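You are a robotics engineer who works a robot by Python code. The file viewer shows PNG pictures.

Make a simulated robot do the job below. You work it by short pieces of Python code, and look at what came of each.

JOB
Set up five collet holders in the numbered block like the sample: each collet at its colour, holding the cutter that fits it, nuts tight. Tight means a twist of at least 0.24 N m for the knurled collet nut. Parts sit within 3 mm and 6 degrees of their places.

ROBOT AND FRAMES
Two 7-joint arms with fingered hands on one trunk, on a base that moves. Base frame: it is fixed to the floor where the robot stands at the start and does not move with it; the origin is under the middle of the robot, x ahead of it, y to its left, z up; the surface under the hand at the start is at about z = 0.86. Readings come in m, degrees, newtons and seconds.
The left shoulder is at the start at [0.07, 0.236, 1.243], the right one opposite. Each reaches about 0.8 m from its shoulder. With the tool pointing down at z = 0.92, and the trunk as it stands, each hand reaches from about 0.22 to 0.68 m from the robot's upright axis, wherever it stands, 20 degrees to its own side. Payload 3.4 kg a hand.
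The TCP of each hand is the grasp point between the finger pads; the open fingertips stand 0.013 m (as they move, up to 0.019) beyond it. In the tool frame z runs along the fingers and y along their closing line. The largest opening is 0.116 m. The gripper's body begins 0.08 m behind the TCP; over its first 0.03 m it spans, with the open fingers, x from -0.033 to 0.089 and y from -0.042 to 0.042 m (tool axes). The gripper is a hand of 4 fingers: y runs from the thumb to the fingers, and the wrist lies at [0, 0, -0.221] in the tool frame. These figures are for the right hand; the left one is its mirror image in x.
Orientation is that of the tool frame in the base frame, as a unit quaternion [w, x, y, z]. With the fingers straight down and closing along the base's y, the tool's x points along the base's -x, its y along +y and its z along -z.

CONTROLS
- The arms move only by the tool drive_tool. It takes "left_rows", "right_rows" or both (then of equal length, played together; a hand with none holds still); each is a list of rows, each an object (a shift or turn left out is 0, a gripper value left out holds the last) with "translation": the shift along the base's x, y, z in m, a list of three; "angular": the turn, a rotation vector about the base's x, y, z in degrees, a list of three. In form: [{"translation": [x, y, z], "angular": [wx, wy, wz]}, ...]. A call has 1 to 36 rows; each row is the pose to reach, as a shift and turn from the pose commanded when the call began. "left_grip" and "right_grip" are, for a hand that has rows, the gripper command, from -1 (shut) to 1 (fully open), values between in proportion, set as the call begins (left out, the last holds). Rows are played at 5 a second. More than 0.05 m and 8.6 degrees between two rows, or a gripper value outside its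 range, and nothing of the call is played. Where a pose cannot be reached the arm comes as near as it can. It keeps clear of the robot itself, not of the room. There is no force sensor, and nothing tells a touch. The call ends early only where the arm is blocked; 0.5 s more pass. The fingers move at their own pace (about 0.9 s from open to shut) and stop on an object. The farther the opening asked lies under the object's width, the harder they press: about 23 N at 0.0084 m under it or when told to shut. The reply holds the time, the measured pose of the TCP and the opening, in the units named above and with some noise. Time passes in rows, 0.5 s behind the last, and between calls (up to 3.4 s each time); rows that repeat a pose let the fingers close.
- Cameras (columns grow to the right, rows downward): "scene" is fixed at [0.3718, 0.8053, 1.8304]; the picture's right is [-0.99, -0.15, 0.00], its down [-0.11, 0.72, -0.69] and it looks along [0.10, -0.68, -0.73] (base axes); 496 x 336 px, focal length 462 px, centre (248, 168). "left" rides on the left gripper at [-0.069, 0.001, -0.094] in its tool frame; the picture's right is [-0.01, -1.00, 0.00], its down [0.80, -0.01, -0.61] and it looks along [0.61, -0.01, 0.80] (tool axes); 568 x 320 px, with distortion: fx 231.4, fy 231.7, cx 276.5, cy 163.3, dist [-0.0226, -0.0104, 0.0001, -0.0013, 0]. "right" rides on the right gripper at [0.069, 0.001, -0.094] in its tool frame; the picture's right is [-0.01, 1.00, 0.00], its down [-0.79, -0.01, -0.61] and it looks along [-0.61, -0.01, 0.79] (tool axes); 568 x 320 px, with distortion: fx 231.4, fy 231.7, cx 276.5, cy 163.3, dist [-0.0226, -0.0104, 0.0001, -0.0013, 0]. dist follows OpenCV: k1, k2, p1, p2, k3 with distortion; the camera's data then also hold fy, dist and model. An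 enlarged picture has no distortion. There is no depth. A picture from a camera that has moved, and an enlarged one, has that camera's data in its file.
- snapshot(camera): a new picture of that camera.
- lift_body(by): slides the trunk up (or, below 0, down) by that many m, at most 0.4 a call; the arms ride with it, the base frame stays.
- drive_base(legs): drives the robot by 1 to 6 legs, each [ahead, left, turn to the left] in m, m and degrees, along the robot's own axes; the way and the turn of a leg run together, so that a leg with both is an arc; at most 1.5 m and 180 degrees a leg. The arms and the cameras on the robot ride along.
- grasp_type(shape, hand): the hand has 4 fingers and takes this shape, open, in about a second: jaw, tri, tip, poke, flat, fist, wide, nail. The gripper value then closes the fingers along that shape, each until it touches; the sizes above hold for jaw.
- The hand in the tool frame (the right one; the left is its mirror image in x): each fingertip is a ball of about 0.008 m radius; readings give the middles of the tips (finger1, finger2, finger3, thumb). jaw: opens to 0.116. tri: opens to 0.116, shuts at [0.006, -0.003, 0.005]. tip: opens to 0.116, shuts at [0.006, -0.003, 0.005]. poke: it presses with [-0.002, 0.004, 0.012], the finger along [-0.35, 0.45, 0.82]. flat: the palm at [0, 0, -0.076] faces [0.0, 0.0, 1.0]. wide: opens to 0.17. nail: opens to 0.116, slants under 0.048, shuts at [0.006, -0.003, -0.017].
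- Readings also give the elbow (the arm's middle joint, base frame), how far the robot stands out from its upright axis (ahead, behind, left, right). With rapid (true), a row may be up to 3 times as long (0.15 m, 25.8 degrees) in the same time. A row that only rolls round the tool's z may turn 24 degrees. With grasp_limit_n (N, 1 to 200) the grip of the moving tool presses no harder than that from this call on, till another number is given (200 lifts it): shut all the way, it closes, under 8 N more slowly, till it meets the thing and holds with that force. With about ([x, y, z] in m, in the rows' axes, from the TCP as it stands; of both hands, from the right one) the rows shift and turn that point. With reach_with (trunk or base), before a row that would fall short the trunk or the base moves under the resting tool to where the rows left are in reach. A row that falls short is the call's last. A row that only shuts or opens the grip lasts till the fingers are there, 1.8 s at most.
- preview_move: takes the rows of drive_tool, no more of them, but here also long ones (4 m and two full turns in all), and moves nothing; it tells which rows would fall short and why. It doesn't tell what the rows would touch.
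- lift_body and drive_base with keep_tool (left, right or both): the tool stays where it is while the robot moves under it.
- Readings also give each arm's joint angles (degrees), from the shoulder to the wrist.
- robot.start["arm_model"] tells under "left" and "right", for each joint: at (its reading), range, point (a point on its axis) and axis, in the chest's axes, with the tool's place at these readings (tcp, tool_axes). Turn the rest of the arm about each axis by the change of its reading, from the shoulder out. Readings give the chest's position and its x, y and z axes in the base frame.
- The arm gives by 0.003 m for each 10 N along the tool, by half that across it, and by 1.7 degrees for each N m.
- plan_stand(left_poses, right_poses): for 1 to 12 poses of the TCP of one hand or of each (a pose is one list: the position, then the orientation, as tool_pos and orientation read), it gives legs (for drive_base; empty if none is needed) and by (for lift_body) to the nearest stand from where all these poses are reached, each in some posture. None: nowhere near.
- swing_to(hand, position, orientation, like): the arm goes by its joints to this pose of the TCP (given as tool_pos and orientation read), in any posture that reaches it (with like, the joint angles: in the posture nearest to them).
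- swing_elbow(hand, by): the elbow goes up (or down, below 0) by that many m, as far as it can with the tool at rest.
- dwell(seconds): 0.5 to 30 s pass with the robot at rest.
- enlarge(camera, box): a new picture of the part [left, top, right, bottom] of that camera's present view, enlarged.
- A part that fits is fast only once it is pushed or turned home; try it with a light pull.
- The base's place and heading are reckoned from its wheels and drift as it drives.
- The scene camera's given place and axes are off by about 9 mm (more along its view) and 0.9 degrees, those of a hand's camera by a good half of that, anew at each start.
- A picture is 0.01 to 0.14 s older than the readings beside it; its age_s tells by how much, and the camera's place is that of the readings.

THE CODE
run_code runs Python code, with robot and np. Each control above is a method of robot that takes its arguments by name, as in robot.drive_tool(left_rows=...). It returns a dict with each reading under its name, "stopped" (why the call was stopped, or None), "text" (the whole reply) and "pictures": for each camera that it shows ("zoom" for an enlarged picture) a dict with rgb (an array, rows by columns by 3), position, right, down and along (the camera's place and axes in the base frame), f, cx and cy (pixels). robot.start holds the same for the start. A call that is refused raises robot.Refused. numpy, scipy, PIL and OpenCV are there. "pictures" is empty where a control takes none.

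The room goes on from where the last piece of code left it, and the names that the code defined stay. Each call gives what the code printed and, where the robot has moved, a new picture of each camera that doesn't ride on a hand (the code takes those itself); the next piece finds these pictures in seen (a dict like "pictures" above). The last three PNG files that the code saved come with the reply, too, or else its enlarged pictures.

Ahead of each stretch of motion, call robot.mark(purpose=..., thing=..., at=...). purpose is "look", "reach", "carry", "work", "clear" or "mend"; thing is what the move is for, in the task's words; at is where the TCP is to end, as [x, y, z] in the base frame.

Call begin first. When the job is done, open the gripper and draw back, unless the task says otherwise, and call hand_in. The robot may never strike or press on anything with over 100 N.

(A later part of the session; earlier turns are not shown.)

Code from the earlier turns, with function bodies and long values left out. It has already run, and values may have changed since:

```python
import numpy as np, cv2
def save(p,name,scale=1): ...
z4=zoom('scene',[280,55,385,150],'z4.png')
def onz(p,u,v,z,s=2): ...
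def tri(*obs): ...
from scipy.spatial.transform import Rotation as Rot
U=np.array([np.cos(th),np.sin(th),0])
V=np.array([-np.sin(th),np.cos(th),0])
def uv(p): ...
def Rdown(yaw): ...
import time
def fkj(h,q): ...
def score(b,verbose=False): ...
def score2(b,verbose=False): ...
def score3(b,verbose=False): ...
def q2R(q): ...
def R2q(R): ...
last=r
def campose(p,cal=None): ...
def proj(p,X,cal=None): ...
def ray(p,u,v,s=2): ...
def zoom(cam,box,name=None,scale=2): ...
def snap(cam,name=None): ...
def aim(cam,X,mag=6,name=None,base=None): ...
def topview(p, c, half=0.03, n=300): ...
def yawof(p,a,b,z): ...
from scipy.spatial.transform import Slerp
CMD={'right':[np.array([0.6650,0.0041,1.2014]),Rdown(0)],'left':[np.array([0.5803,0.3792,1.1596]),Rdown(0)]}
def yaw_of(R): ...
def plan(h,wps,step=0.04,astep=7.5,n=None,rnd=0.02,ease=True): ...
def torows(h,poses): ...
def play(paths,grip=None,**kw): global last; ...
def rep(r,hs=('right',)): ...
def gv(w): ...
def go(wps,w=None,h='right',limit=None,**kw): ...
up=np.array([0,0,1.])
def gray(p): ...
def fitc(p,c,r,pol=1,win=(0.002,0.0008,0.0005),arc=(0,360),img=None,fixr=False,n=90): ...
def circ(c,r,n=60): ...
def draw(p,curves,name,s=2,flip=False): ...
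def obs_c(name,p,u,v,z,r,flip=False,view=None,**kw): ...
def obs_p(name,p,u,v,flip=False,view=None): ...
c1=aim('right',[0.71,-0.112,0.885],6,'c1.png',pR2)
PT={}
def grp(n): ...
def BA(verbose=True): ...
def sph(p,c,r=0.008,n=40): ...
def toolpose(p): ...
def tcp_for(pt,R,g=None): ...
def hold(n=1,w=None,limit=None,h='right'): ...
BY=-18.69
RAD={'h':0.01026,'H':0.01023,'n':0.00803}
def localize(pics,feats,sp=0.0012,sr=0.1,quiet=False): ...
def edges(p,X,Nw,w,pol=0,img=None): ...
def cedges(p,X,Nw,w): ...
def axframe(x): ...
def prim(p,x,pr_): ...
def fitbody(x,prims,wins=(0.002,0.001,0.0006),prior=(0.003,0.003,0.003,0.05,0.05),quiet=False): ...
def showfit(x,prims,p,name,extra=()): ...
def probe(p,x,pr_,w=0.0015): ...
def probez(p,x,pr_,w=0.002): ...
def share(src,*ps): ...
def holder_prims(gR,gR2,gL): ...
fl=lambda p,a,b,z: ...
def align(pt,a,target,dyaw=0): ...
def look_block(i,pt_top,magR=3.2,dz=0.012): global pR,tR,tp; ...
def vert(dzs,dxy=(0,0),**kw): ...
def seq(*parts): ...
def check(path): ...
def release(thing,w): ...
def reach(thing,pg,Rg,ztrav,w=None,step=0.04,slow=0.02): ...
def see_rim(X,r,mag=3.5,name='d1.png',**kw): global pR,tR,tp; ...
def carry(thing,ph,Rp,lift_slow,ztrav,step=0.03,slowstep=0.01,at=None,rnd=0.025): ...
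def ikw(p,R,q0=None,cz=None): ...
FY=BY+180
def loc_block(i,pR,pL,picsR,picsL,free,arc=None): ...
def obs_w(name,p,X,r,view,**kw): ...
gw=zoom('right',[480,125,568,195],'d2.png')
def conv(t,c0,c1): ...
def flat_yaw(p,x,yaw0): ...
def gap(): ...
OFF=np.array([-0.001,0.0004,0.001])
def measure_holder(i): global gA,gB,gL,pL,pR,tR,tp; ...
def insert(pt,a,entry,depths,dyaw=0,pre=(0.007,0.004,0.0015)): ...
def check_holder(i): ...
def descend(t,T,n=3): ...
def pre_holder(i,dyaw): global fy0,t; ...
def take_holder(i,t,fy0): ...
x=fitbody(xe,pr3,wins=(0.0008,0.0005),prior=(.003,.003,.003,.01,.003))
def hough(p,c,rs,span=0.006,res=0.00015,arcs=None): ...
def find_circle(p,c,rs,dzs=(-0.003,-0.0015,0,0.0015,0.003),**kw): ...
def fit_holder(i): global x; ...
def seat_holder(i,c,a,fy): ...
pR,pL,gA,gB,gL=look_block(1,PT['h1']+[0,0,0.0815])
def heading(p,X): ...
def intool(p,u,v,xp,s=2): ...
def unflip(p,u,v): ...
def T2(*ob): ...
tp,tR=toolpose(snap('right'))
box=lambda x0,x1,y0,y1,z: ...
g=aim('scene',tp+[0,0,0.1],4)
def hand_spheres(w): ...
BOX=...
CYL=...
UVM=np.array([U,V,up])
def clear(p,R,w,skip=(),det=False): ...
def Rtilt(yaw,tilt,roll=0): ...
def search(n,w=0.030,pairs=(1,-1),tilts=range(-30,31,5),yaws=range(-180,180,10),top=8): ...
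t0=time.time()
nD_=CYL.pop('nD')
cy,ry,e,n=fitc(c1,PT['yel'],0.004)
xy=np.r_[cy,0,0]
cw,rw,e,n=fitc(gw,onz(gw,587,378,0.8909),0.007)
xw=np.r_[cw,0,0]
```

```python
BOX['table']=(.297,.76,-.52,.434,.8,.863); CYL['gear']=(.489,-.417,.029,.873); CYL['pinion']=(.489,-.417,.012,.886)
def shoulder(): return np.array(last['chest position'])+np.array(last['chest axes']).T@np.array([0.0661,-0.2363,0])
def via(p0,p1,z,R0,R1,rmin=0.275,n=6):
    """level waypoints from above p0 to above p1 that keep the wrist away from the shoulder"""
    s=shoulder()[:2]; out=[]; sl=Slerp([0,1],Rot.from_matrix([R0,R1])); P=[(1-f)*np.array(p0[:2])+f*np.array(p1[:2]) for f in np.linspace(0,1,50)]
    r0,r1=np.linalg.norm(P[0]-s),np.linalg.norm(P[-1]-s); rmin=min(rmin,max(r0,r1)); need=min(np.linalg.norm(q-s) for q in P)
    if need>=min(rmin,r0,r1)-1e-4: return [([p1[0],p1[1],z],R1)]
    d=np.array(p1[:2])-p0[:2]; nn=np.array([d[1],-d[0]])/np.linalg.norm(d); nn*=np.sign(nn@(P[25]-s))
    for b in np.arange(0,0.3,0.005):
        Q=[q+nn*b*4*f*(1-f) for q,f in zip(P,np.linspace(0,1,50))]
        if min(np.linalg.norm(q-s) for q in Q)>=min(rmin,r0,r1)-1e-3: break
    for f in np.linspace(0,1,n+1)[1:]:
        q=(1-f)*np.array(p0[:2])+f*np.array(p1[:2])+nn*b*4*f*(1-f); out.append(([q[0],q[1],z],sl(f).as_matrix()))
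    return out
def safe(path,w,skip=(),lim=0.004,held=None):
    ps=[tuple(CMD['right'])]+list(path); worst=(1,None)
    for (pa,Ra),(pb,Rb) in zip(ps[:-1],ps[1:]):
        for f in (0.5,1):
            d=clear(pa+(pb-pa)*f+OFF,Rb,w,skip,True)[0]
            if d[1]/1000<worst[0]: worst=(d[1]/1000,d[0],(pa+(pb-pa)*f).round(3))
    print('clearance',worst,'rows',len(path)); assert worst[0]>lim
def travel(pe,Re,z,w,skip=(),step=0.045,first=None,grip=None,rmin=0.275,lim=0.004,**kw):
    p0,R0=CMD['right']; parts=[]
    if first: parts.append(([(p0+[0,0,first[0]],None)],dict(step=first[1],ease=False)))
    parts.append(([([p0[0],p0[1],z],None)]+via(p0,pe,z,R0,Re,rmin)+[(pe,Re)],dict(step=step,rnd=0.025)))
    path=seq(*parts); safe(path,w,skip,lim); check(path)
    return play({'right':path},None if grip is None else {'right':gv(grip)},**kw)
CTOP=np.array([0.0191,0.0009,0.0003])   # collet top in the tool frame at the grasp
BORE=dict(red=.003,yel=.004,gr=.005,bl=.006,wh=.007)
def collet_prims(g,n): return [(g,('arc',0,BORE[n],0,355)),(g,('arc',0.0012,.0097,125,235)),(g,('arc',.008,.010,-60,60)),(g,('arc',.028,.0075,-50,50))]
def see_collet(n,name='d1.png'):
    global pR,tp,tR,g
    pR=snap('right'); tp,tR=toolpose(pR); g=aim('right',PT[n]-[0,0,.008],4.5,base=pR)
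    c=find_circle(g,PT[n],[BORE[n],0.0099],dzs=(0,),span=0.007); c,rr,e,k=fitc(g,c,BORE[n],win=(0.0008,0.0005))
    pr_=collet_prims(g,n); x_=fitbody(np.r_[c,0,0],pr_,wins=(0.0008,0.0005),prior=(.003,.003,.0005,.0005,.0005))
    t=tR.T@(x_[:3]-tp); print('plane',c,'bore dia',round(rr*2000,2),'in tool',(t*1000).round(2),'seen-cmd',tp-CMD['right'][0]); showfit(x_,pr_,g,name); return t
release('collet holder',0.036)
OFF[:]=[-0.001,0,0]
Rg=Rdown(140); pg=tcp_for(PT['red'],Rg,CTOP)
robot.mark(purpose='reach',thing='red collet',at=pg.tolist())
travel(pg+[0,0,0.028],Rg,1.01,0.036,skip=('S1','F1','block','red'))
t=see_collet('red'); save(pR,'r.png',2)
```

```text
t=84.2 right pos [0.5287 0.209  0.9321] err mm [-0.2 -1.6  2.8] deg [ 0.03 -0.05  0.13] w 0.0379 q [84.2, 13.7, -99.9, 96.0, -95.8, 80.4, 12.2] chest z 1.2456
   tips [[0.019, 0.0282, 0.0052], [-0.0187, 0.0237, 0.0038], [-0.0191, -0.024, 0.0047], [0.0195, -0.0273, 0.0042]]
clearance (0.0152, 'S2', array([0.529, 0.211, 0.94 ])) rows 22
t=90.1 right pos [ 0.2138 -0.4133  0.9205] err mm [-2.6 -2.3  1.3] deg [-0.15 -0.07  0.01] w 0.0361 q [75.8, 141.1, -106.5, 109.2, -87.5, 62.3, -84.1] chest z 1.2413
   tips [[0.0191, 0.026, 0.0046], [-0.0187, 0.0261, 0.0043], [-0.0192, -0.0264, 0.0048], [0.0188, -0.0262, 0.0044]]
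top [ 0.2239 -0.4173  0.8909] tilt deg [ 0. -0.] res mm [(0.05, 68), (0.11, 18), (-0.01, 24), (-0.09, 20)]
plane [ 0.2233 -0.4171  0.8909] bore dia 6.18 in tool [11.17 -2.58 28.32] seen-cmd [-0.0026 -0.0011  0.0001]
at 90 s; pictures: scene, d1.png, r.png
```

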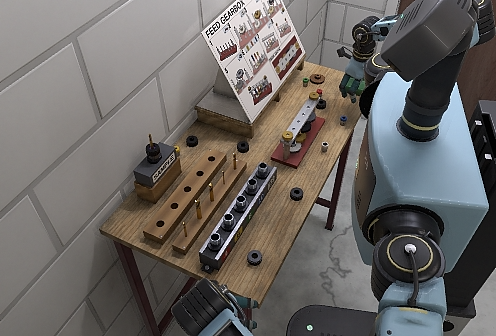

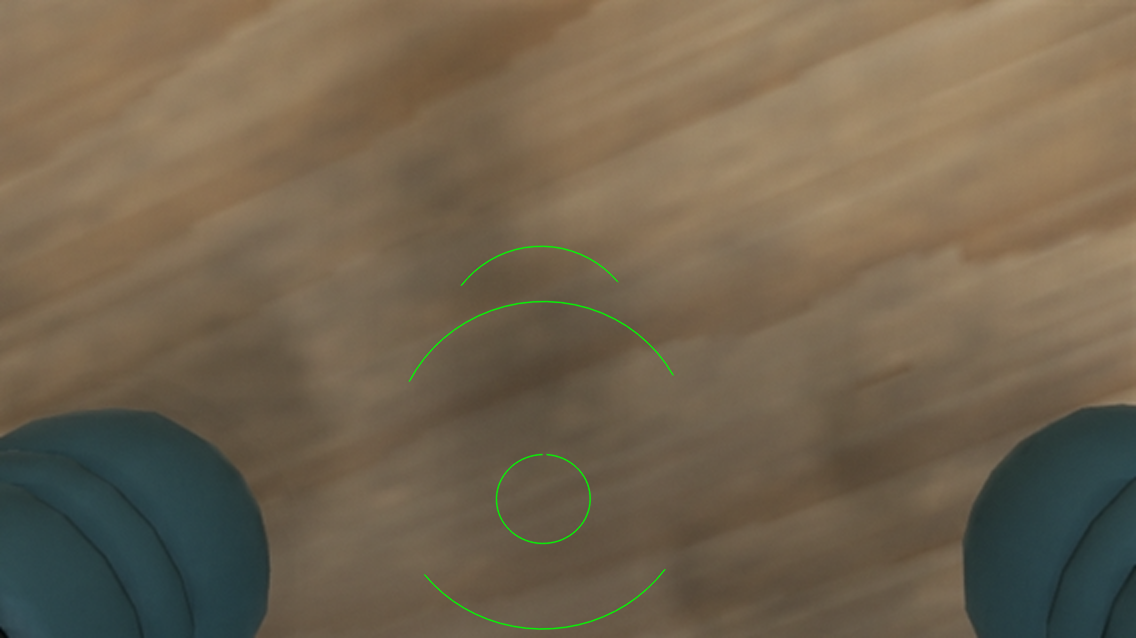

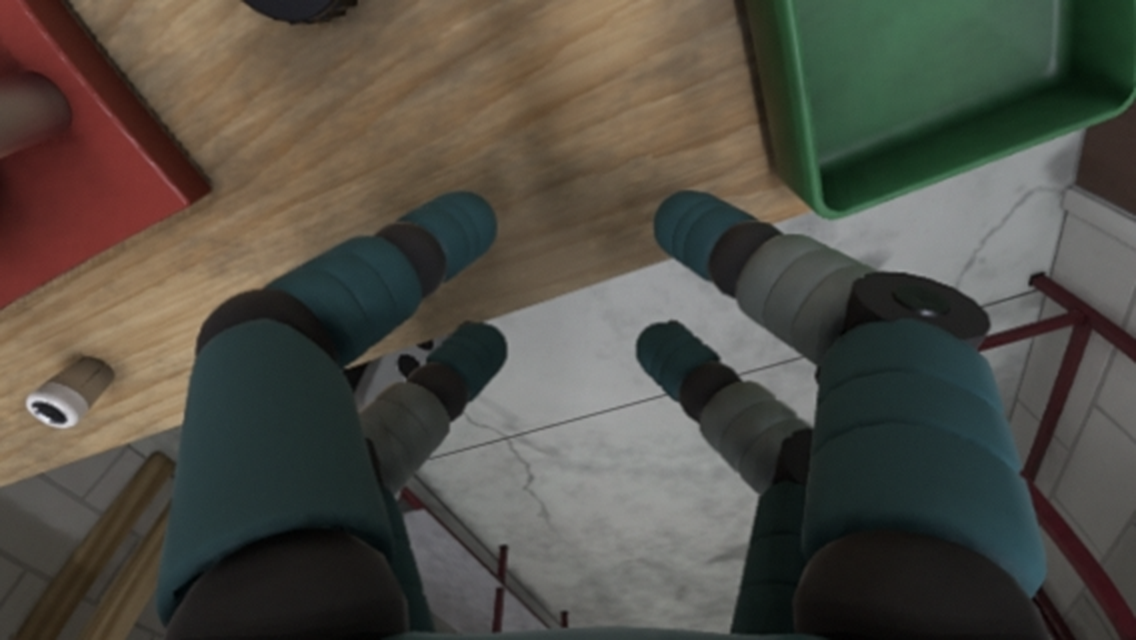

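```python
s6=zoom('scene',[280,55,385,150],'d1.png')
s7=zoom('scene',[270,55,353,111],'d2.png')
pL=snap('left'); g=aim('left',PT['bl'],6,base=pL); draw(g,[],'d3.png',flip=True)
print(last['text'])
```

```text
t: 90.1
left_tool_pos: [0.4892, 0.4218, 1.0155]
left_orientation: [0.146, 0.719, -0.66, 0.16]
left_grip_width: 0.1159
left_shape: jaw
left_fingertips: [[-0.0192, 0.0656, 0.0045], [0.0193, 0.0661, 0.0053], [0.0185, -0.0659, 0.0051], [-0.0192, -0.0661, 0.0048]]
left_joint angles: [81.7, 87.6, -86.6, 130.2, -75.6, 68.4, 43.7]
left_elbow: [0.2355, 0.7006, 1.2357]
right_tool_pos: [0.2138, -0.4133, 0.9205]
right_orientation: [0.001, 0.94, -0.342, 0.001]
right_grip_width: 0.0361
right_shape: tri
right_fingertips: [[0.0191, 0.026, 0.0046], [-0.0187, 0.0261, 0.0043], [-0.0192, -0.0264, 0.0048], [0.0188, -0.0262, 0.0044]]
right_joint angles: [75.8, 141.1, -106.5, 109.2, -87.5, 62.3, -84.1]
right_elbow: [0.0044, -0.237, 1.2815]
right joints allow a turn about the tool's z of: [260.0, -80.0]
trunk travel left (down, up): [-0.75, 0.19]
robot x, y, heading: [0.1266, 0.1914, -0.0]
stands out: [0.439, 0.263, 0.573, 0.675]
chest position: [0.1289, 0.1922, 1.2413]
chest axes: [[1.0, -0.0009, -0.0004], [0.0009, 1.0, 0.0004], [0.0004, -0.0004, 1.0]]
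at 90 s; pictures: d1.png, d2.png, d3.png
```

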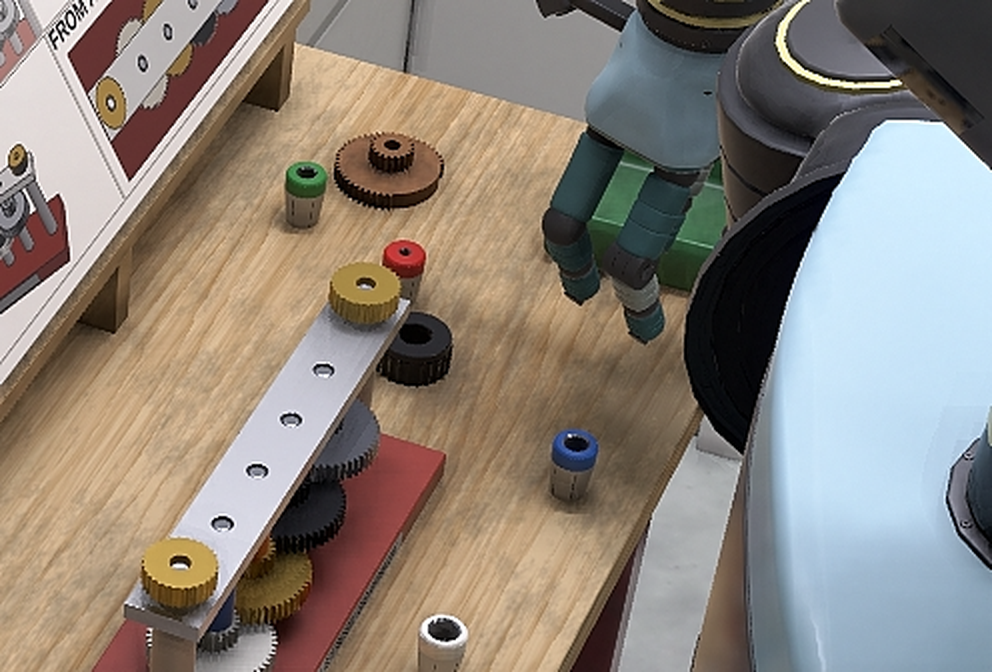

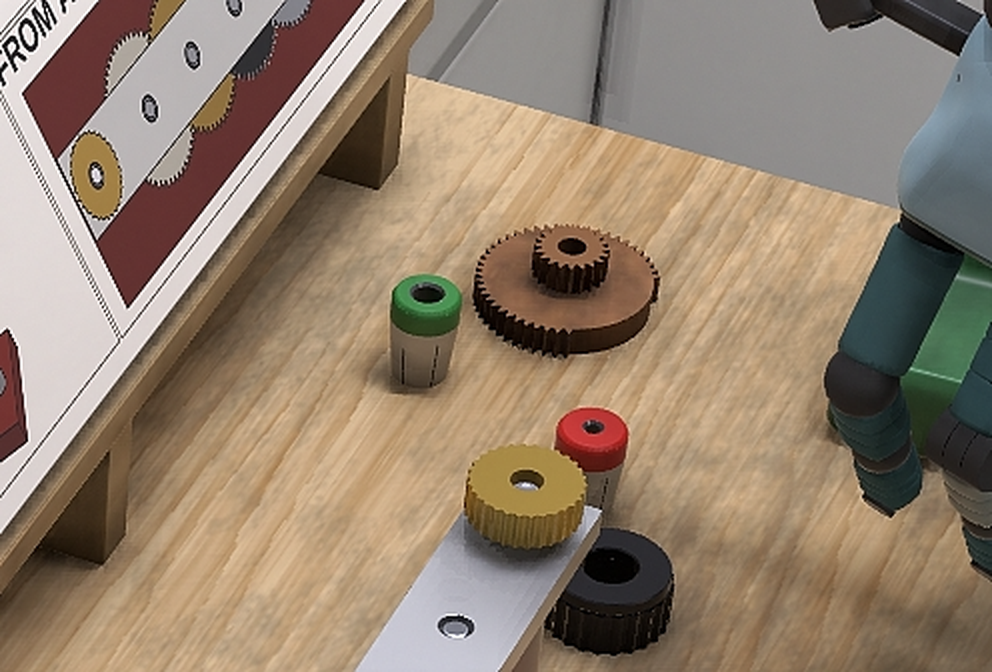

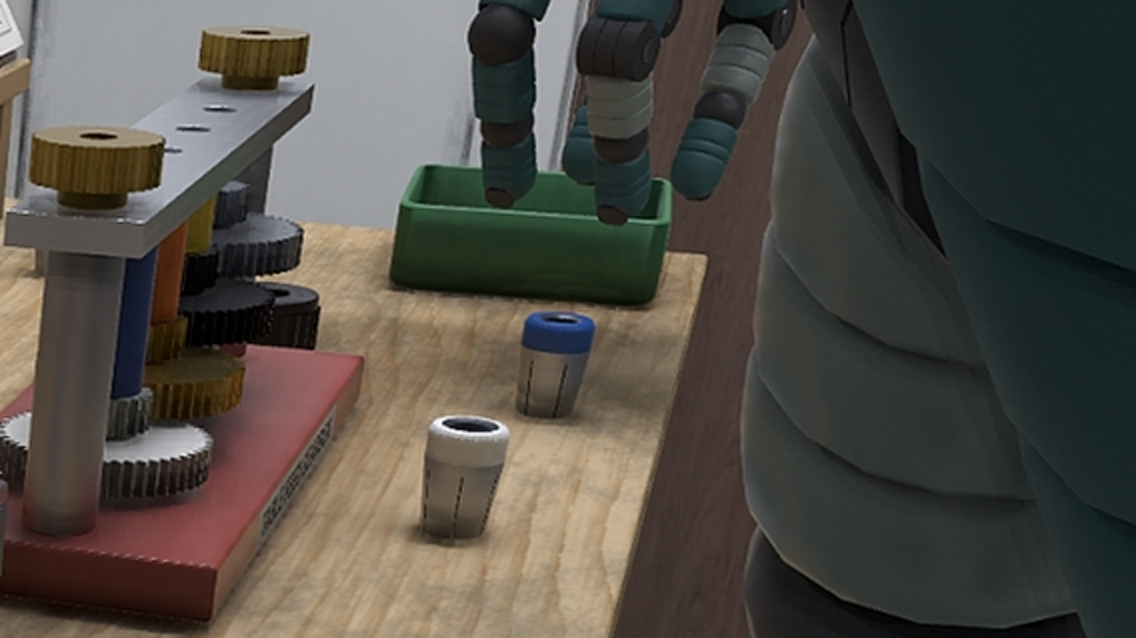

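```python
PT['red']=onz(s7,593,427,0.8909); print(PT['red'],uv(PT['red'])); CYL['red']=(*uv(PT['red'])[:2],.0105,.891)
c,rr,e,k=fitc(s7,onz(s7,426,293,0.8909),0.005,win=(0.001,0.0006)); print('green',c,rr,PT['gr'])
c,rr,e,k=fitc(s7,onz(s7,611,565,0.8779),0.008,win=(0.001,0.0006)); print('nE',c,rr,PT['nE'])
print('gear',uv(onz(s7,571,246,0.884)),uv(onz(s7,566,279,0.873)))
for n in ('red','gr'):
    print(n); search(n,w=0.032,pairs=(1,),tilts=(0,5,10),yaws=range(-180,180,10),top=6)
```

```text
[ 0.3218 -0.4503  0.8909] [ 0.4487 -0.3242  0.8909]
green [ 0.3712 -0.5067  0.8909] 0.004994510173009461 [ 0.3715 -0.507   0.8909]
nE [ 0.314  -0.4065  0.8779] 0.007857748841205511 [ 0.3133 -0.4088  0.8779]
gear [ 0.4877 -0.4105  0.884 ] [ 0.4877 -0.4096  0.873 ]
red
(np.float64(14.9), 1, -60, 0) [('table', 14.9), ('nE', 15.9), ('gr', 18.6)] (array([  58.9,  111.7,  -97. ,   85.7,  -73.7,   55.7, -241.8]), np.float64(0.0))
(np.float64(13.6), 1, -70, 0) [('gr', 13.6), ('table', 14.9), ('nE', 19.7)] (array([  58.4,  111.9,  -97. ,   85.5,  -73.1,   55.4, -232.5]), np.float64(0.0))
(np.float64(12.1), 1, -50, 0) [('nE', 12.1), ('table', 14.9), ('gear', 22.3)] (array([  59.3,  111.5,  -97. ,   86. ,  -74.2,   56. , -251.1]), np.float64(0.0))
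(np.float64(11.7), 1, -100, 0) [('gr', 11.7), ('nE', 14.7), ('table', 14.9)] (array([  56.7,  113.1,  -97. ,   86.2,  -71.8,   54.2, -203.7]), np.float64(0.0))
(np.float64(11.6), 1, -50, 5) [('table', 11.6), ('nE', 12.1), ('gear', 21.1)] (array([  60.3,  107.6,  -97. ,   79.8,  -71.3,   62.3, -254.3]), np.float64(0.0))
(np.float64(11.6), 1, -60, 5) [('table', 11.6), ('nE', 15.9), ('gr', 18.8)] (array([  59.5,  107.9,  -97. ,   79.1,  -69.4,   61.6, -246.1]), np.float64(0.0))
gr
(np.float64(7.3), 1, 150, 5) [('gear', 7.3), ('table', 11.6), ('poster', 11.8)] (array([ 58.9, 107.8, -97. ,  78.2, -70.2,  52. , -96.4]), np.float64(0.0))
(np.float64(7.3), 1, 120, 10) [('stand', 7.3), ('gear', 7.7), ('table', 8.3)] (array([ 58.9, 110.3, -97. ,  86.9, -82.3,  46.7, -54.4]), np.float64(0.0))
(np.float64(7.0), 1, 130, 10) [('gear', 7.0), ('table', 8.3), ('pinion', 13.5)] (array([ 57.6, 110.8, -97. ,  86. , -78.1,  44.9, -68. ]), np.float64(0.0))
(np.float64(7.0), 1, 130, 5) [('gear', 7.0), ('stand', 11.4), ('table', 11.6)] (array([ 60.3, 107.9, -97. ,  80.6, -75.1,  52.6, -71.9]), np.float64(0.0))
(np.float64(7.0), 1, 130, 0) [('gear', 7.0), ('poster', 7.1), ('stand', 8.0)] (array([ 62.3, 104.4, -97. ,  74.3, -72.6,  59.9, -75.3]), np.float64(0.0))
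(np.float64(6.8), 1, 140, 10) [('gear', 6.8), ('table', 8.3), ('pinion', 12.6)] (array([ 56.4, 111. , -97. ,  84.5, -73.3,  43.8, -82.2]), np.float64(0.0))
at 90 s; pictures: none, as the robot has not moved
```

```python
PT['gr']=np.array([0.3712,-0.5067,0.8909]); PT['nE']=np.array([0.314,-0.4065,0.8779]); CYL['nE']=(*uv(PT['nE'])[:2],.019,.878)
CYL['gear']=(.4877,-.41,.029,.873); CYL['pinion']=(.4877,-.41,.012,.886)
for yaw in range(60,230,10):
    R=Rdown(yaw); p=PT['red']-[0,0,0.005]-R@[.019,0,.005]; print(yaw,clear(p,R,0.032,('red','table'),True)[:2],clear(p,R,0.016,('red','table'),True)[:1])
```

```text
60 [('nE', -0.1), ('gr', 27.6)] [('nE', -0.1)]
70 [('nE', -0.1), ('gr', 31.3)] [('nE', -0.1)]
80 [('nE', -0.1), ('gr', 36.1)] [('nE', -0.1)]
90 [('nE', -0.1), ('gr', 41.4)] [('nE', -0.1)]
100 [('nE', 1.8), ('gr', 46.6)] [('nE', -0.1)]
110 [('nE', -0.1), ('tray', 42.8)] [('nE', -0.1)]
120 [('nE', -0.1), ('tray', 40.3)] [('nE', -0.1)]
130 [('nE', -0.1), ('tray', 39.6)] [('nE', -0.1)]
140 [('nE', -0.1), ('tray', 40.8)] [('nE', -0.1)]
150 [('nE', -0.1), ('tray', 35.7)] [('nE', 0.0)]
160 [('nE', 0.2), ('tray', 29.7)] [('nE', 3.5)]
170 [('nE', 1.1), ('tray', 25.8)] [('nE', 5.6)]
180 [('nE', 0.2), ('tray', 24.9)] [('nE', 4.7)]
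190 [('nE', 0.0), ('tray', 26.7)] [('nE', 4.4)]
200 [('nE', 0.2), ('gr', 28.4)] [('nE', 4.7)]
210 [('nE', 1.0), ('gr', 25.7)] [('nE', 5.5)]
220 [('nE', 2.9), ('gear', 22.0)] [('nE', 6.9)]
at 90 s; pictures: none, as the robot has not moved
```

```python
CTOPF=np.array([-0.0188,0.0009,0.0003])
OFF[:]=[-0.0026,-0.0011,0]
Rg=Rdown(115); pg=tcp_for(PT['red'],Rg,CTOPF); print(clear(pg+OFF,Rg,0.032,('red',),True))
robot.mark(purpose='reach',thing='red collet',at=pg.tolist())
path=seq(([(pg+[0,0,0.028],Rg)],dict(step=0.035))); safe(path,0.034); check(path); play({'right':path},{'right':gv(0.032)})
t=see_collet('red'); save(pR,'r.png',2)
```

```text
[('table', 15.2), ('gr', 16.3), ('gear', 18.4)]
clearance (0.0152, 'red', array([ 0.292, -0.446,  0.919])) rows 6
t=92.0 right pos [ 0.3316 -0.4684  0.9195] err mm [-1.6 -2.5  0.3] deg [-0.03 -0.25 -0.09] w 0.0313 q [80.4, 116.6, -103.7, 88.2, -84.5, 67.7, -55.0] chest z 1.2444
   tips [[0.0192, 0.024, 0.0051], [-0.0195, 0.0246, 0.0044], [-0.02, -0.024, 0.0039], [0.0186, -0.0243, 0.0048]]
top [ 0.323  -0.4559  0.8902] tilt deg [-0.  0.] res mm [(0.0, 71), (-0.07, 22), (-0.03, 24), (0.17, 20)]
plane [ 0.3234 -0.4561  0.8909] bore dia 5.48 in tool [-15.08   3.45  27.72] seen-cmd [-0.0009 -0.0022 -0.0012]
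at 92 s; pictures: scene, d1.png, r.png
```

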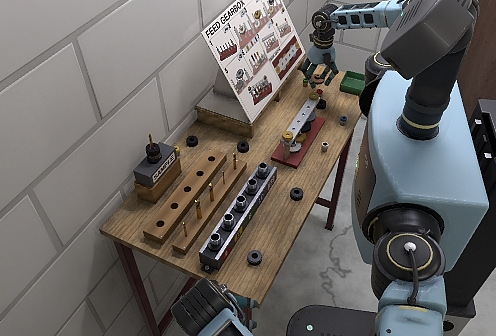

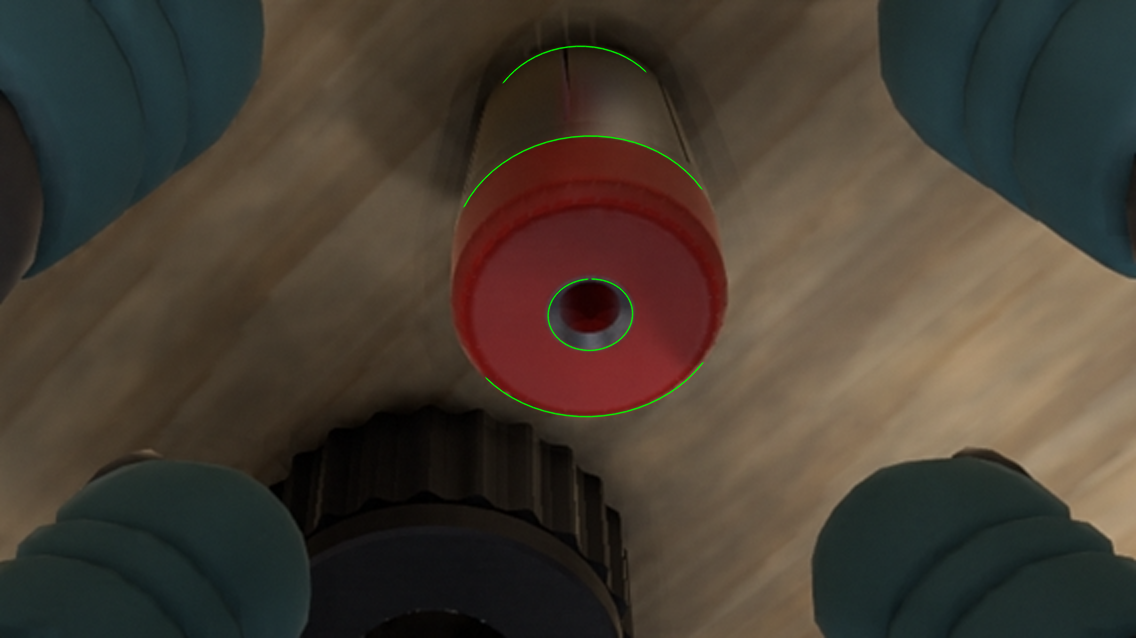

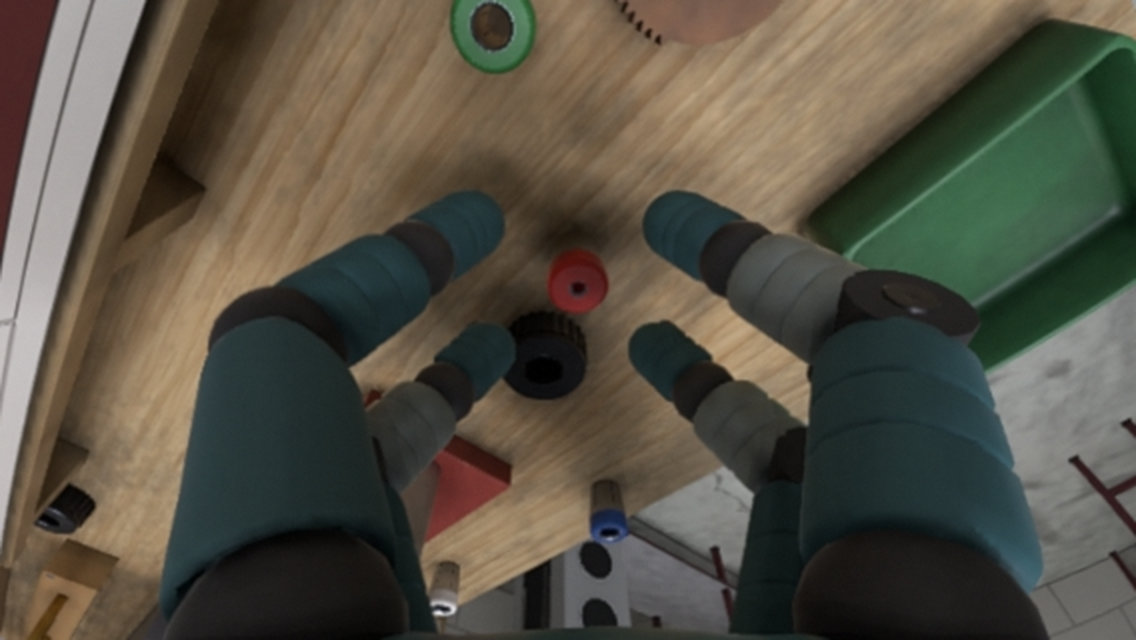

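```python
def collet_prims(g,n): return [(g,('arc',0,BORE[n],60,300)),(g,('arc',0.0012,.0097,125,235)),(g,('arc',.008,.010,-60,60)),(g,('arc',.028,.0075,-50,50)),(g,('sil',.003,.007,.01,.01,1)),(g,('sil',.003,.007,.01,.01,-1))]
pr_=collet_prims(g,'red'); x_=fitbody(np.r_[0.323,-0.4559,0.8902,0,0],pr_,wins=(0.0006,0.0005),prior=(.005,.005,.005,.0005,.0005))
m=proj(g,x_[:3]); print('red tri',tri((g,m[0],m[1],1),(s7,593,427)))
gg=aim('right',PT['gr'],5,base=pR); c,rr,e,k=fitc(gg,find_circle(gg,PT['gr'],[.005,.0099],dzs=(0,)),0.005,arc=(0,360),win=(0.0008,0.0005)); print('green',c,rr,e,k); draw(gg,[circ(c,rr),circ(c-[0,0,.002],.01)],'d1.png')
m=proj(gg,c); print('green tri',tri((gg,m[0],m[1],1),(s7,426,293)))
gn=aim('right',PT['nE'],6,base=pR); c,rr,e,k=fitc(gn,find_circle(gn,PT['nE'],[.008],dzs=(0,)),0.008,win=(0.0008,0.0005)); print('nE',c,rr,e,k); draw(gn,[circ(c,rr)],'d2.png')
m=proj(gn,c); print('nE tri',tri((gn,m[0],m[1],1),(s7,611,565)))
gb=aim('right',PT['bl'],6,'d3.png',base=pR)
```

```text
top [ 0.3227 -0.4554  0.8894] tilt deg [-0.  0.] res mm [(0.08, 48), (-0.01, 22), (0.02, 24), (0.22, 20), (-0.18, 20), (-0.18, 20)]
red tri (array([ 0.3219, -0.4545,  0.8877]), [0.3, 0.3])
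green [ 0.3718 -0.5114  0.8909] 0.004916188203193759 0.005130400520697229 86
green tri (array([ 0.3717, -0.511 ,  0.8876]), [0.3, 0.3])
nE [ 0.315  -0.4091  0.8779] 0.0075498980256333455 0.03166588759347154 90
nE tri (array([ 0.3141, -0.4081,  0.8767]), [0.4, 0.4])
at 92 s; pictures: d1.png, d2.png, d3.png
```

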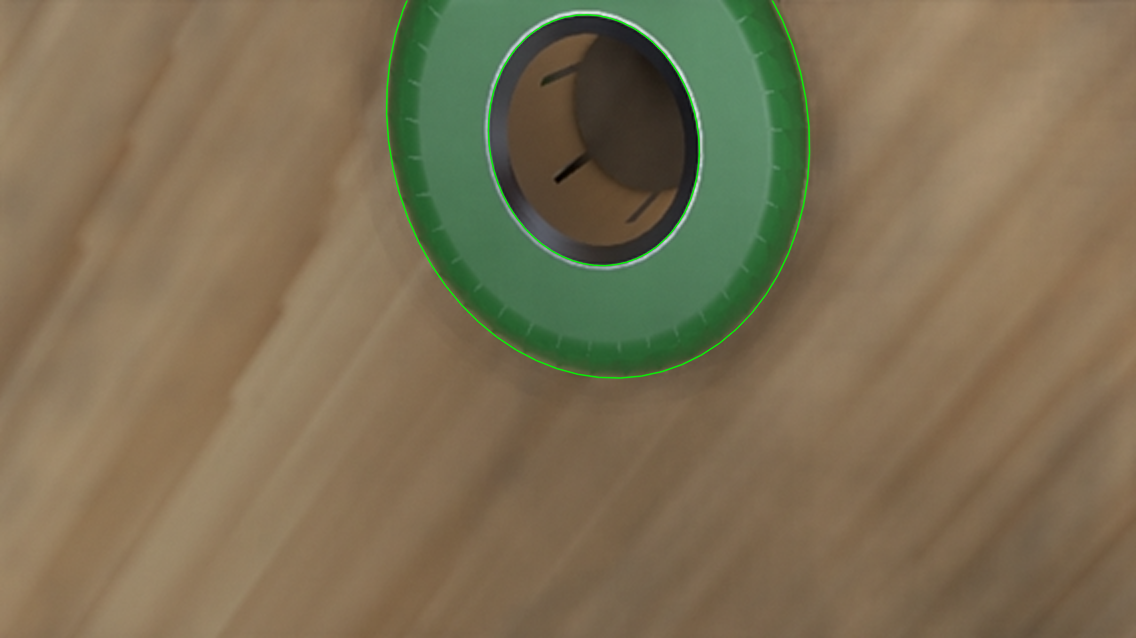

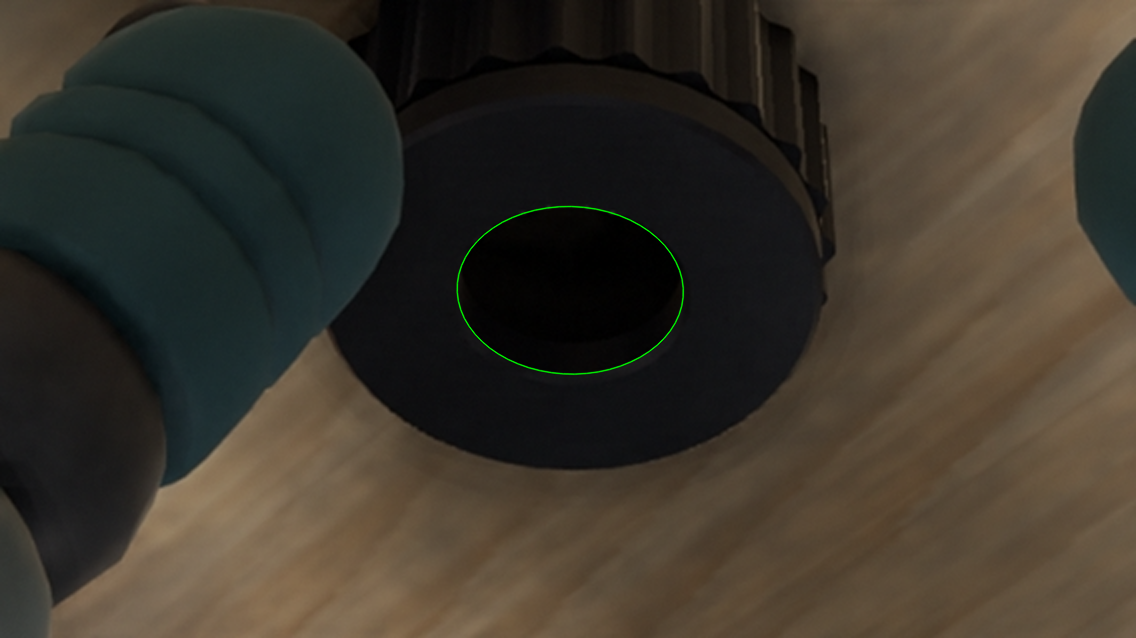

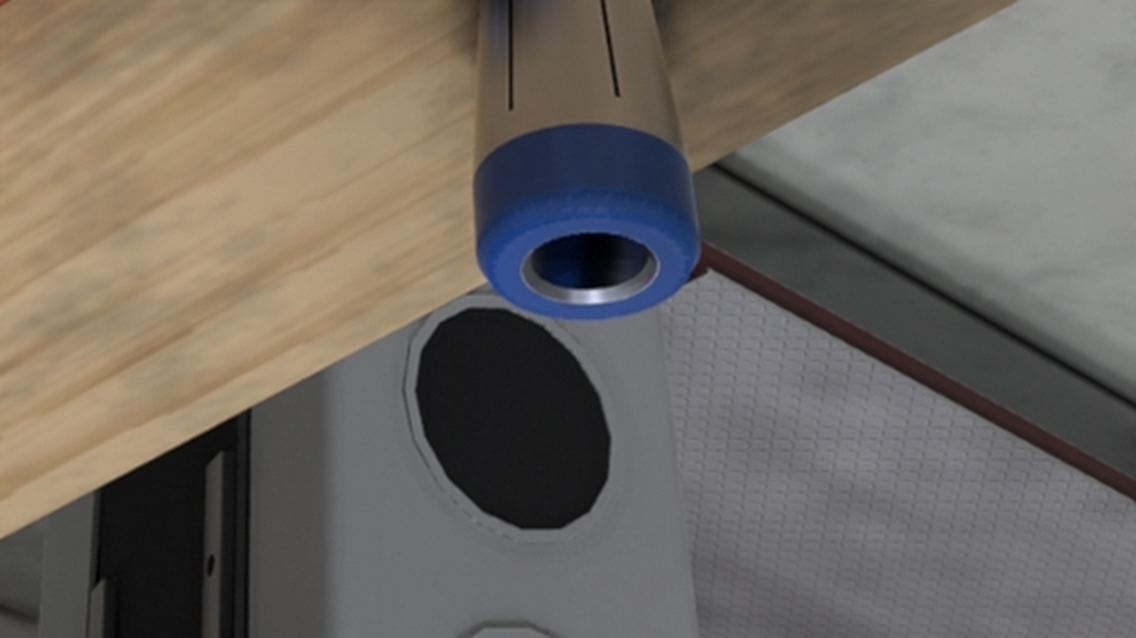

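```python
PT['red']=np.array([0.3221,-0.4547,0.8882]); PT['gr']=np.array([0.3717,-0.511,0.888]); PT['nE']=np.array([0.3141,-0.4081,0.8765])
for n in ('red','gr','nE'): CYL[n]=(*uv(PT[n])[:2],*CYL[n][2:])
m=onz(gb,590,268,0.889); print('blue',m,tri((gb,590,268),(z4,575,443)))
t=tR.T@(PT['red']-tp); print(t)
descend(t,CTOPF)
def see_collet(n,name='d1.png',X=None,mag=4.5):
    global pR,tp,tR,g
    X=PT[n] if X is None else X
    pR=snap('right'); tp,tR=toolpose(pR); g=aim('right',X-[0,0,.008],mag,base=pR)
    c=find_circle(g,X,[BORE[n],0.0099],dzs=(-.002,0,.002),span=0.007)
    pr_=collet_prims(g,n); x_=fitbody(np.r_[c,0,0],[pr_[i] for i in (0,1,2,4,5)],wins=(0.001,0.0007,0.0005),prior=(.005,.005,.003,.0005,.0005))
    t=tR.T@(x_[:3]-tp); print('in tool',(t*1000).round(2),'seen-cmd',tp-CMD['right'][0])
    tips=np.array(last['right_fingertips'])@tR.T+tp; showfit(x_,pr_,g,name,[sph(g,q) for q in tips]); return t
t=see_collet('red',mag=3.5)
s8=aim('scene',PT['red'],6,'d2.png')
```

```text
blue [ 0.2423 -0.3282  0.889 ] (array([ 0.2418, -0.3269,  0.8881]), [0.3, 0.3])
[-0.0165  0.0037  0.0298]
t=93.1 right pos [ 0.3315 -0.4703  0.891 ] err mm [-0.2 -1.1  1.3] deg [-0.03 -0.25 -0.09] w 0.0313 q [80.0, 113.9, -108.8, 85.1, -82.8, 62.4, -56.2] chest z 1.2444
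   tips [[0.0192, 0.024, 0.0051], [-0.0195, 0.0246, 0.0044], [-0.02, -0.024, 0.0039], [0.0186, -0.0243, 0.0048]]
top [ 0.3224 -0.4551  0.8908] tilt deg [-0. -0.] res mm [(0.01, 48), (0.17, 22), (0.04, 24), (-0.21, 20), (-0.09, 20)]
in tool [-18.11   0.68   0.28] seen-cmd [-0.001  -0.002   0.0013]
at 93 s; pictures: scene, d1.png, d2.png
```

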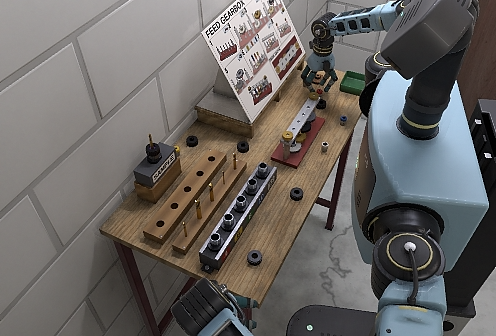

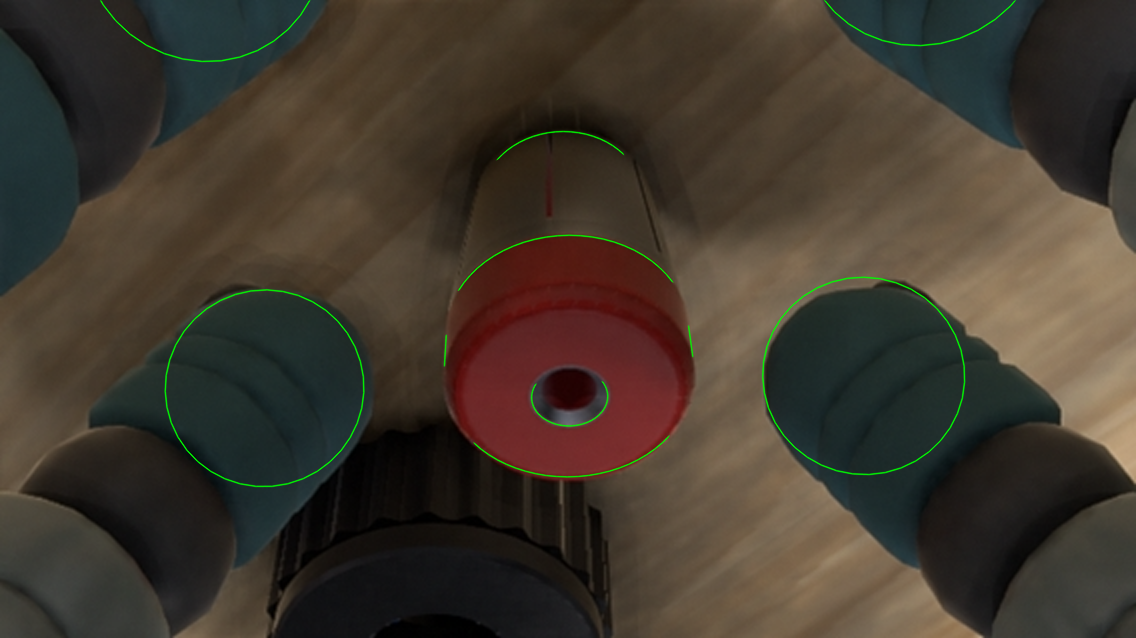

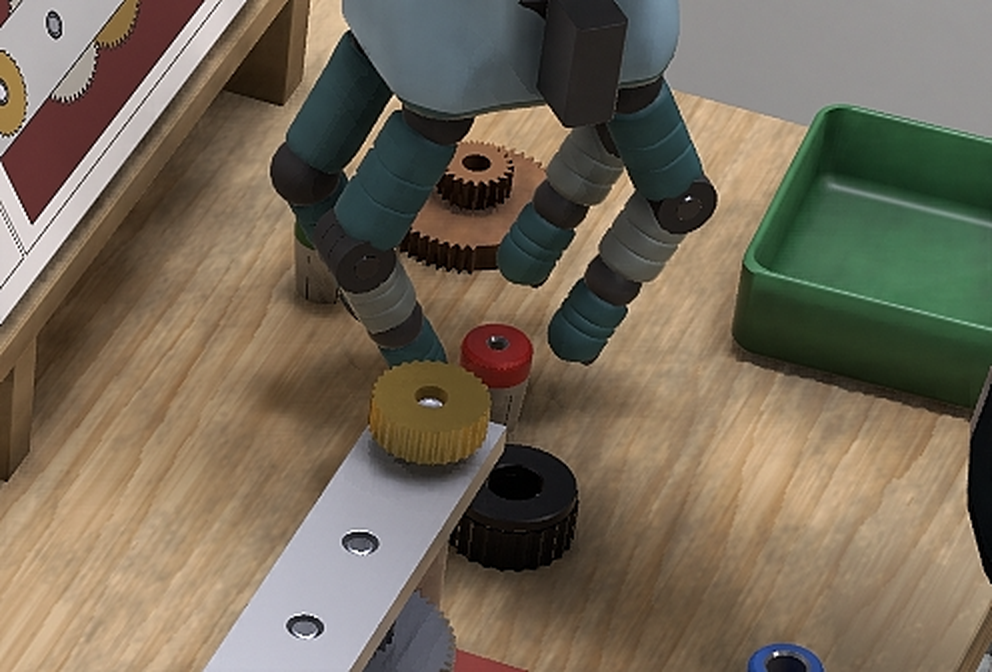

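```python
def gapf(): t=np.array(last['right_fingertips']); return round((t[1,1]-t[2,1]-0.016)*1000,1)
hold(2,w=0.014); print('far',gapf(),'near',gap())
robot.mark(purpose='carry',thing='red collet',at=[0.56,0.196,0.95])
vert([0.004,0.012,0.024]); print('far',gapf(),'near',gap())
t=see_collet('red',X=PT['red']+[0,0,0.026],mag=3.5)
s8=aim('scene',PT['red']+[0,0,0.02],6,'d2.png')
```

```text
t=94.8 right pos [ 0.3317 -0.4706  0.8909] err mm [ 0.  -1.4  1.2] deg [-0.03 -0.25 -0.09] w 0.0129 q [80.1, 113.8, -108.9, 84.9, -82.7, 62.3, -56.3] chest z 1.2444
   tips [[0.0186, 0.0148, 0.0054], [-0.0184, 0.0158, 0.0039], [-0.0192, -0.0159, 0.0047], [0.02, -0.0149, 0.0047]]
far 15.7 near 13.7
t=96.0 right pos [ 0.3316 -0.4704  0.915 ] err mm [-0.1 -1.2  1.3] deg [-0.03 -0.25 -0.09] w 0.0149 q [79.0, 116.1, -103.8, 87.6, -83.6, 66.3, -55.5] chest z 1.2444
   tips [[0.0186, 0.0148, 0.0054], [-0.0184, 0.0158, 0.0039], [-0.0192, -0.0159, 0.0047], [0.02, -0.0149, 0.0047]]
far 15.7 near 13.7
top [ 0.3233 -0.4535  0.9153] tilt deg [-0. -0.] res mm [(-0.01, 48), (0.07, 22), (0.02, 24), (-0.0, 20), (-0.41, 20)]
in tool [-17.95   0.64  -0.94] seen-cmd [-0.0002 -0.0003  0.0007]
at 96 s; pictures: scene, d1.png, d2.png
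```

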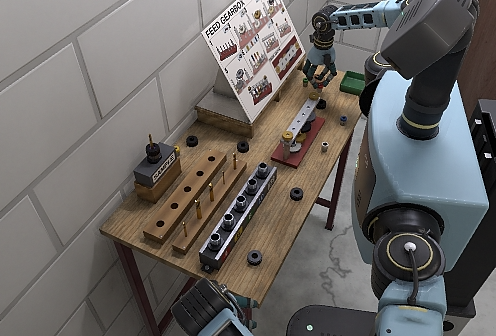

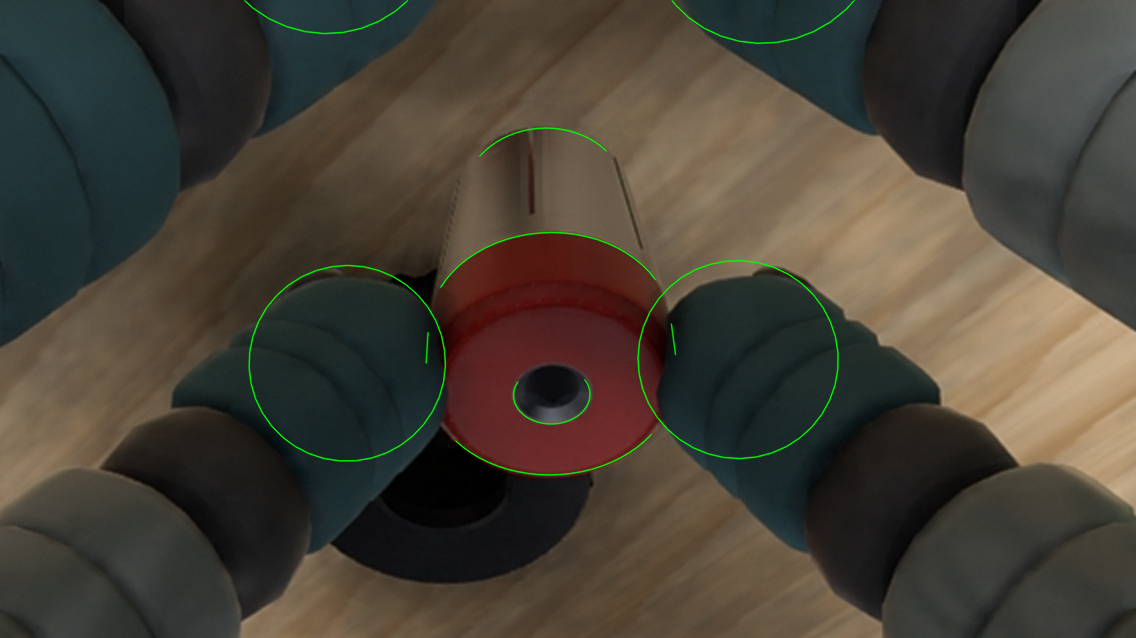

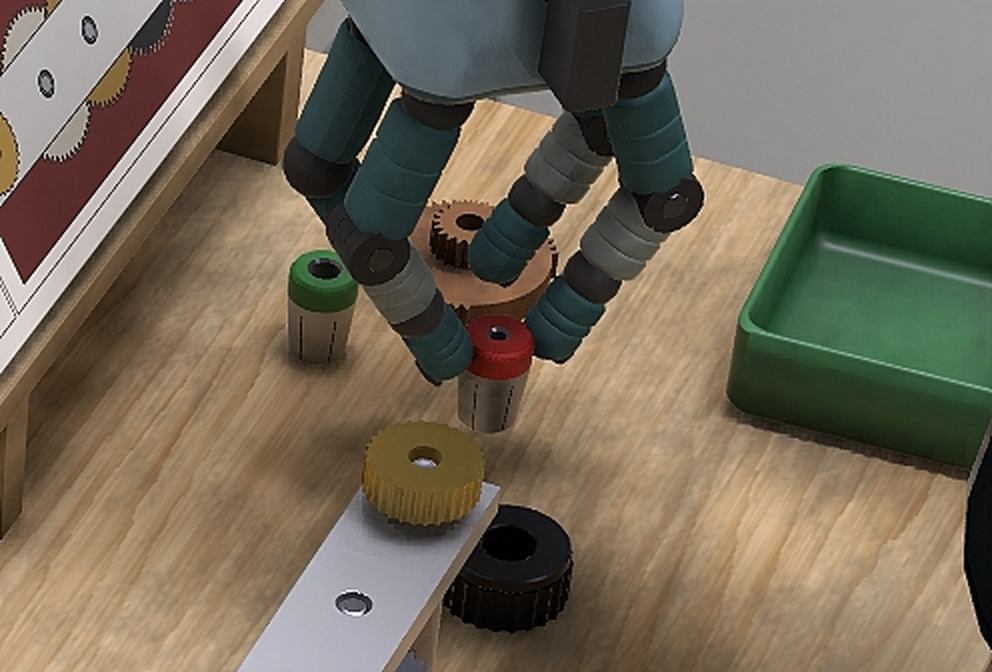

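```python
def collet_hover(n,i,t,Rp=None,z=1.02,first=None,rmin=0.275):
    OFF[:]=[-0.0008,0.0003,0.0008]
    Rp=Rdown(FY) if Rp is None else Rp; ph=tcp_for(PT['S%d'%i]+[0,0,0.028+0.007],Rp,t)
    robot.mark(purpose='carry',thing=dict(red='red',yel='yellow',gr='green',bl='blue',wh='white')[n]+' collet',at=(ph-[0,0,0.024]).tolist())
    CYL.pop(n,None); travel(ph,Rp,z,0.016,skip=('table',),step=0.04,first=first,rmin=rmin)
def collet_measure(n,i,t):
    global pR,pL,tp,tR,gA,gL,x
    S=PT['S%d'%i]; pR=snap('right'); pL=snap('left'); gA=aim('right',S+[0,0,0.018],3.5,base=pR); gL=aim('left',S+[0,0,0.015],6,base=pL)
    hd=heading(pR,S); hl=heading(pL,S)
    localize([pR,gA],[(gA,S,RAD['H'],dict(fixr=True,arc=(hd-80,hd+80),win=(0.0018,0.0008,0.0005)))],sp=0.002,sr=0.03)
    localize([pL,gL],[(gL,S,RAD['H'],dict(fixr=True))],sp=0.002,sr=0.03)
    tp,tR=toolpose(pR); top=tp+tR@t
    pr_=[(gA,('arc',0,BORE[n],60,300)),(gA,('arc',0.0012,.0097,140,220)),(gA,('arc',.008,.010,-50,50)),(gA,('arc',.028,.0075,-50,50)),(gL,('sil',.016,.026,.009,.00775,1)),(gL,('sil',.016,.026,.009,.00775,-1)),(gL,('arc',.028,.0075,-40,40))]
    x=fitbody(np.r_[top,0,0],pr_,wins=(0.0012,0.0008,0.0005),prior=(.002,.002,.002,.03,.03)); c,a=axframe(x)
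    print('bottom-rim mm',((c-a*0.028-S)*1000).round(2),'top in tool',(tR.T@(c-tp)*1000).round(1),'seen-cmd',tp-CMD['right'][0])
    showfit(x,pr_,gA,'d1.png',[circ(S,RAD['H'])]); showfit(x,pr_,gL,'d2.png',[circ(S,RAD['H'])]); return c,a
collet_hover('red',1,t); print(gapf())
c,a=collet_measure('red',1,t)
```

```text
clearance (0.0209, 'S1', array([0.56 , 0.197, 0.971])) rows 23
t=101.9 right pos [0.5598 0.197  0.9725] err mm [-0.1 -0.2  1.5] deg [-0.    0.   -0.07] w 0.0144 q [79.2, 16.4, -86.8, 94.3, -100.3, 90.8, 6.3] chest z 1.244
   tips [[0.0186, 0.0148, 0.0054], [-0.0191, 0.015, 0.0047], [-0.0188, -0.0154, 0.0047], [0.02, -0.0149, 0.0047]]
14.4
loc right [ 0. -0. -0.] [ 0.75  0.93 -0.31] res [-0. -0.]
loc left [-0. -0. -0.] [ 0.03 -0.39  0.97] res [-0.  0.]
top [0.5429 0.2045 0.9714] tilt deg [ 0.16 -0.33] res mm [(-0.03, 48), (0.11, 16), (-0.05, 20), (-0.0, 20), (0.1, 19), (0.11, 18), (-0.02, 16)]
bottom-rim mm [0.94 2.09 5.69] top in tool [-17.3   0.7  -0.9] seen-cmd [-0.0004  0.0025 -0.0005]
at 102 s; pictures: scene, d1.png, d2.png
```

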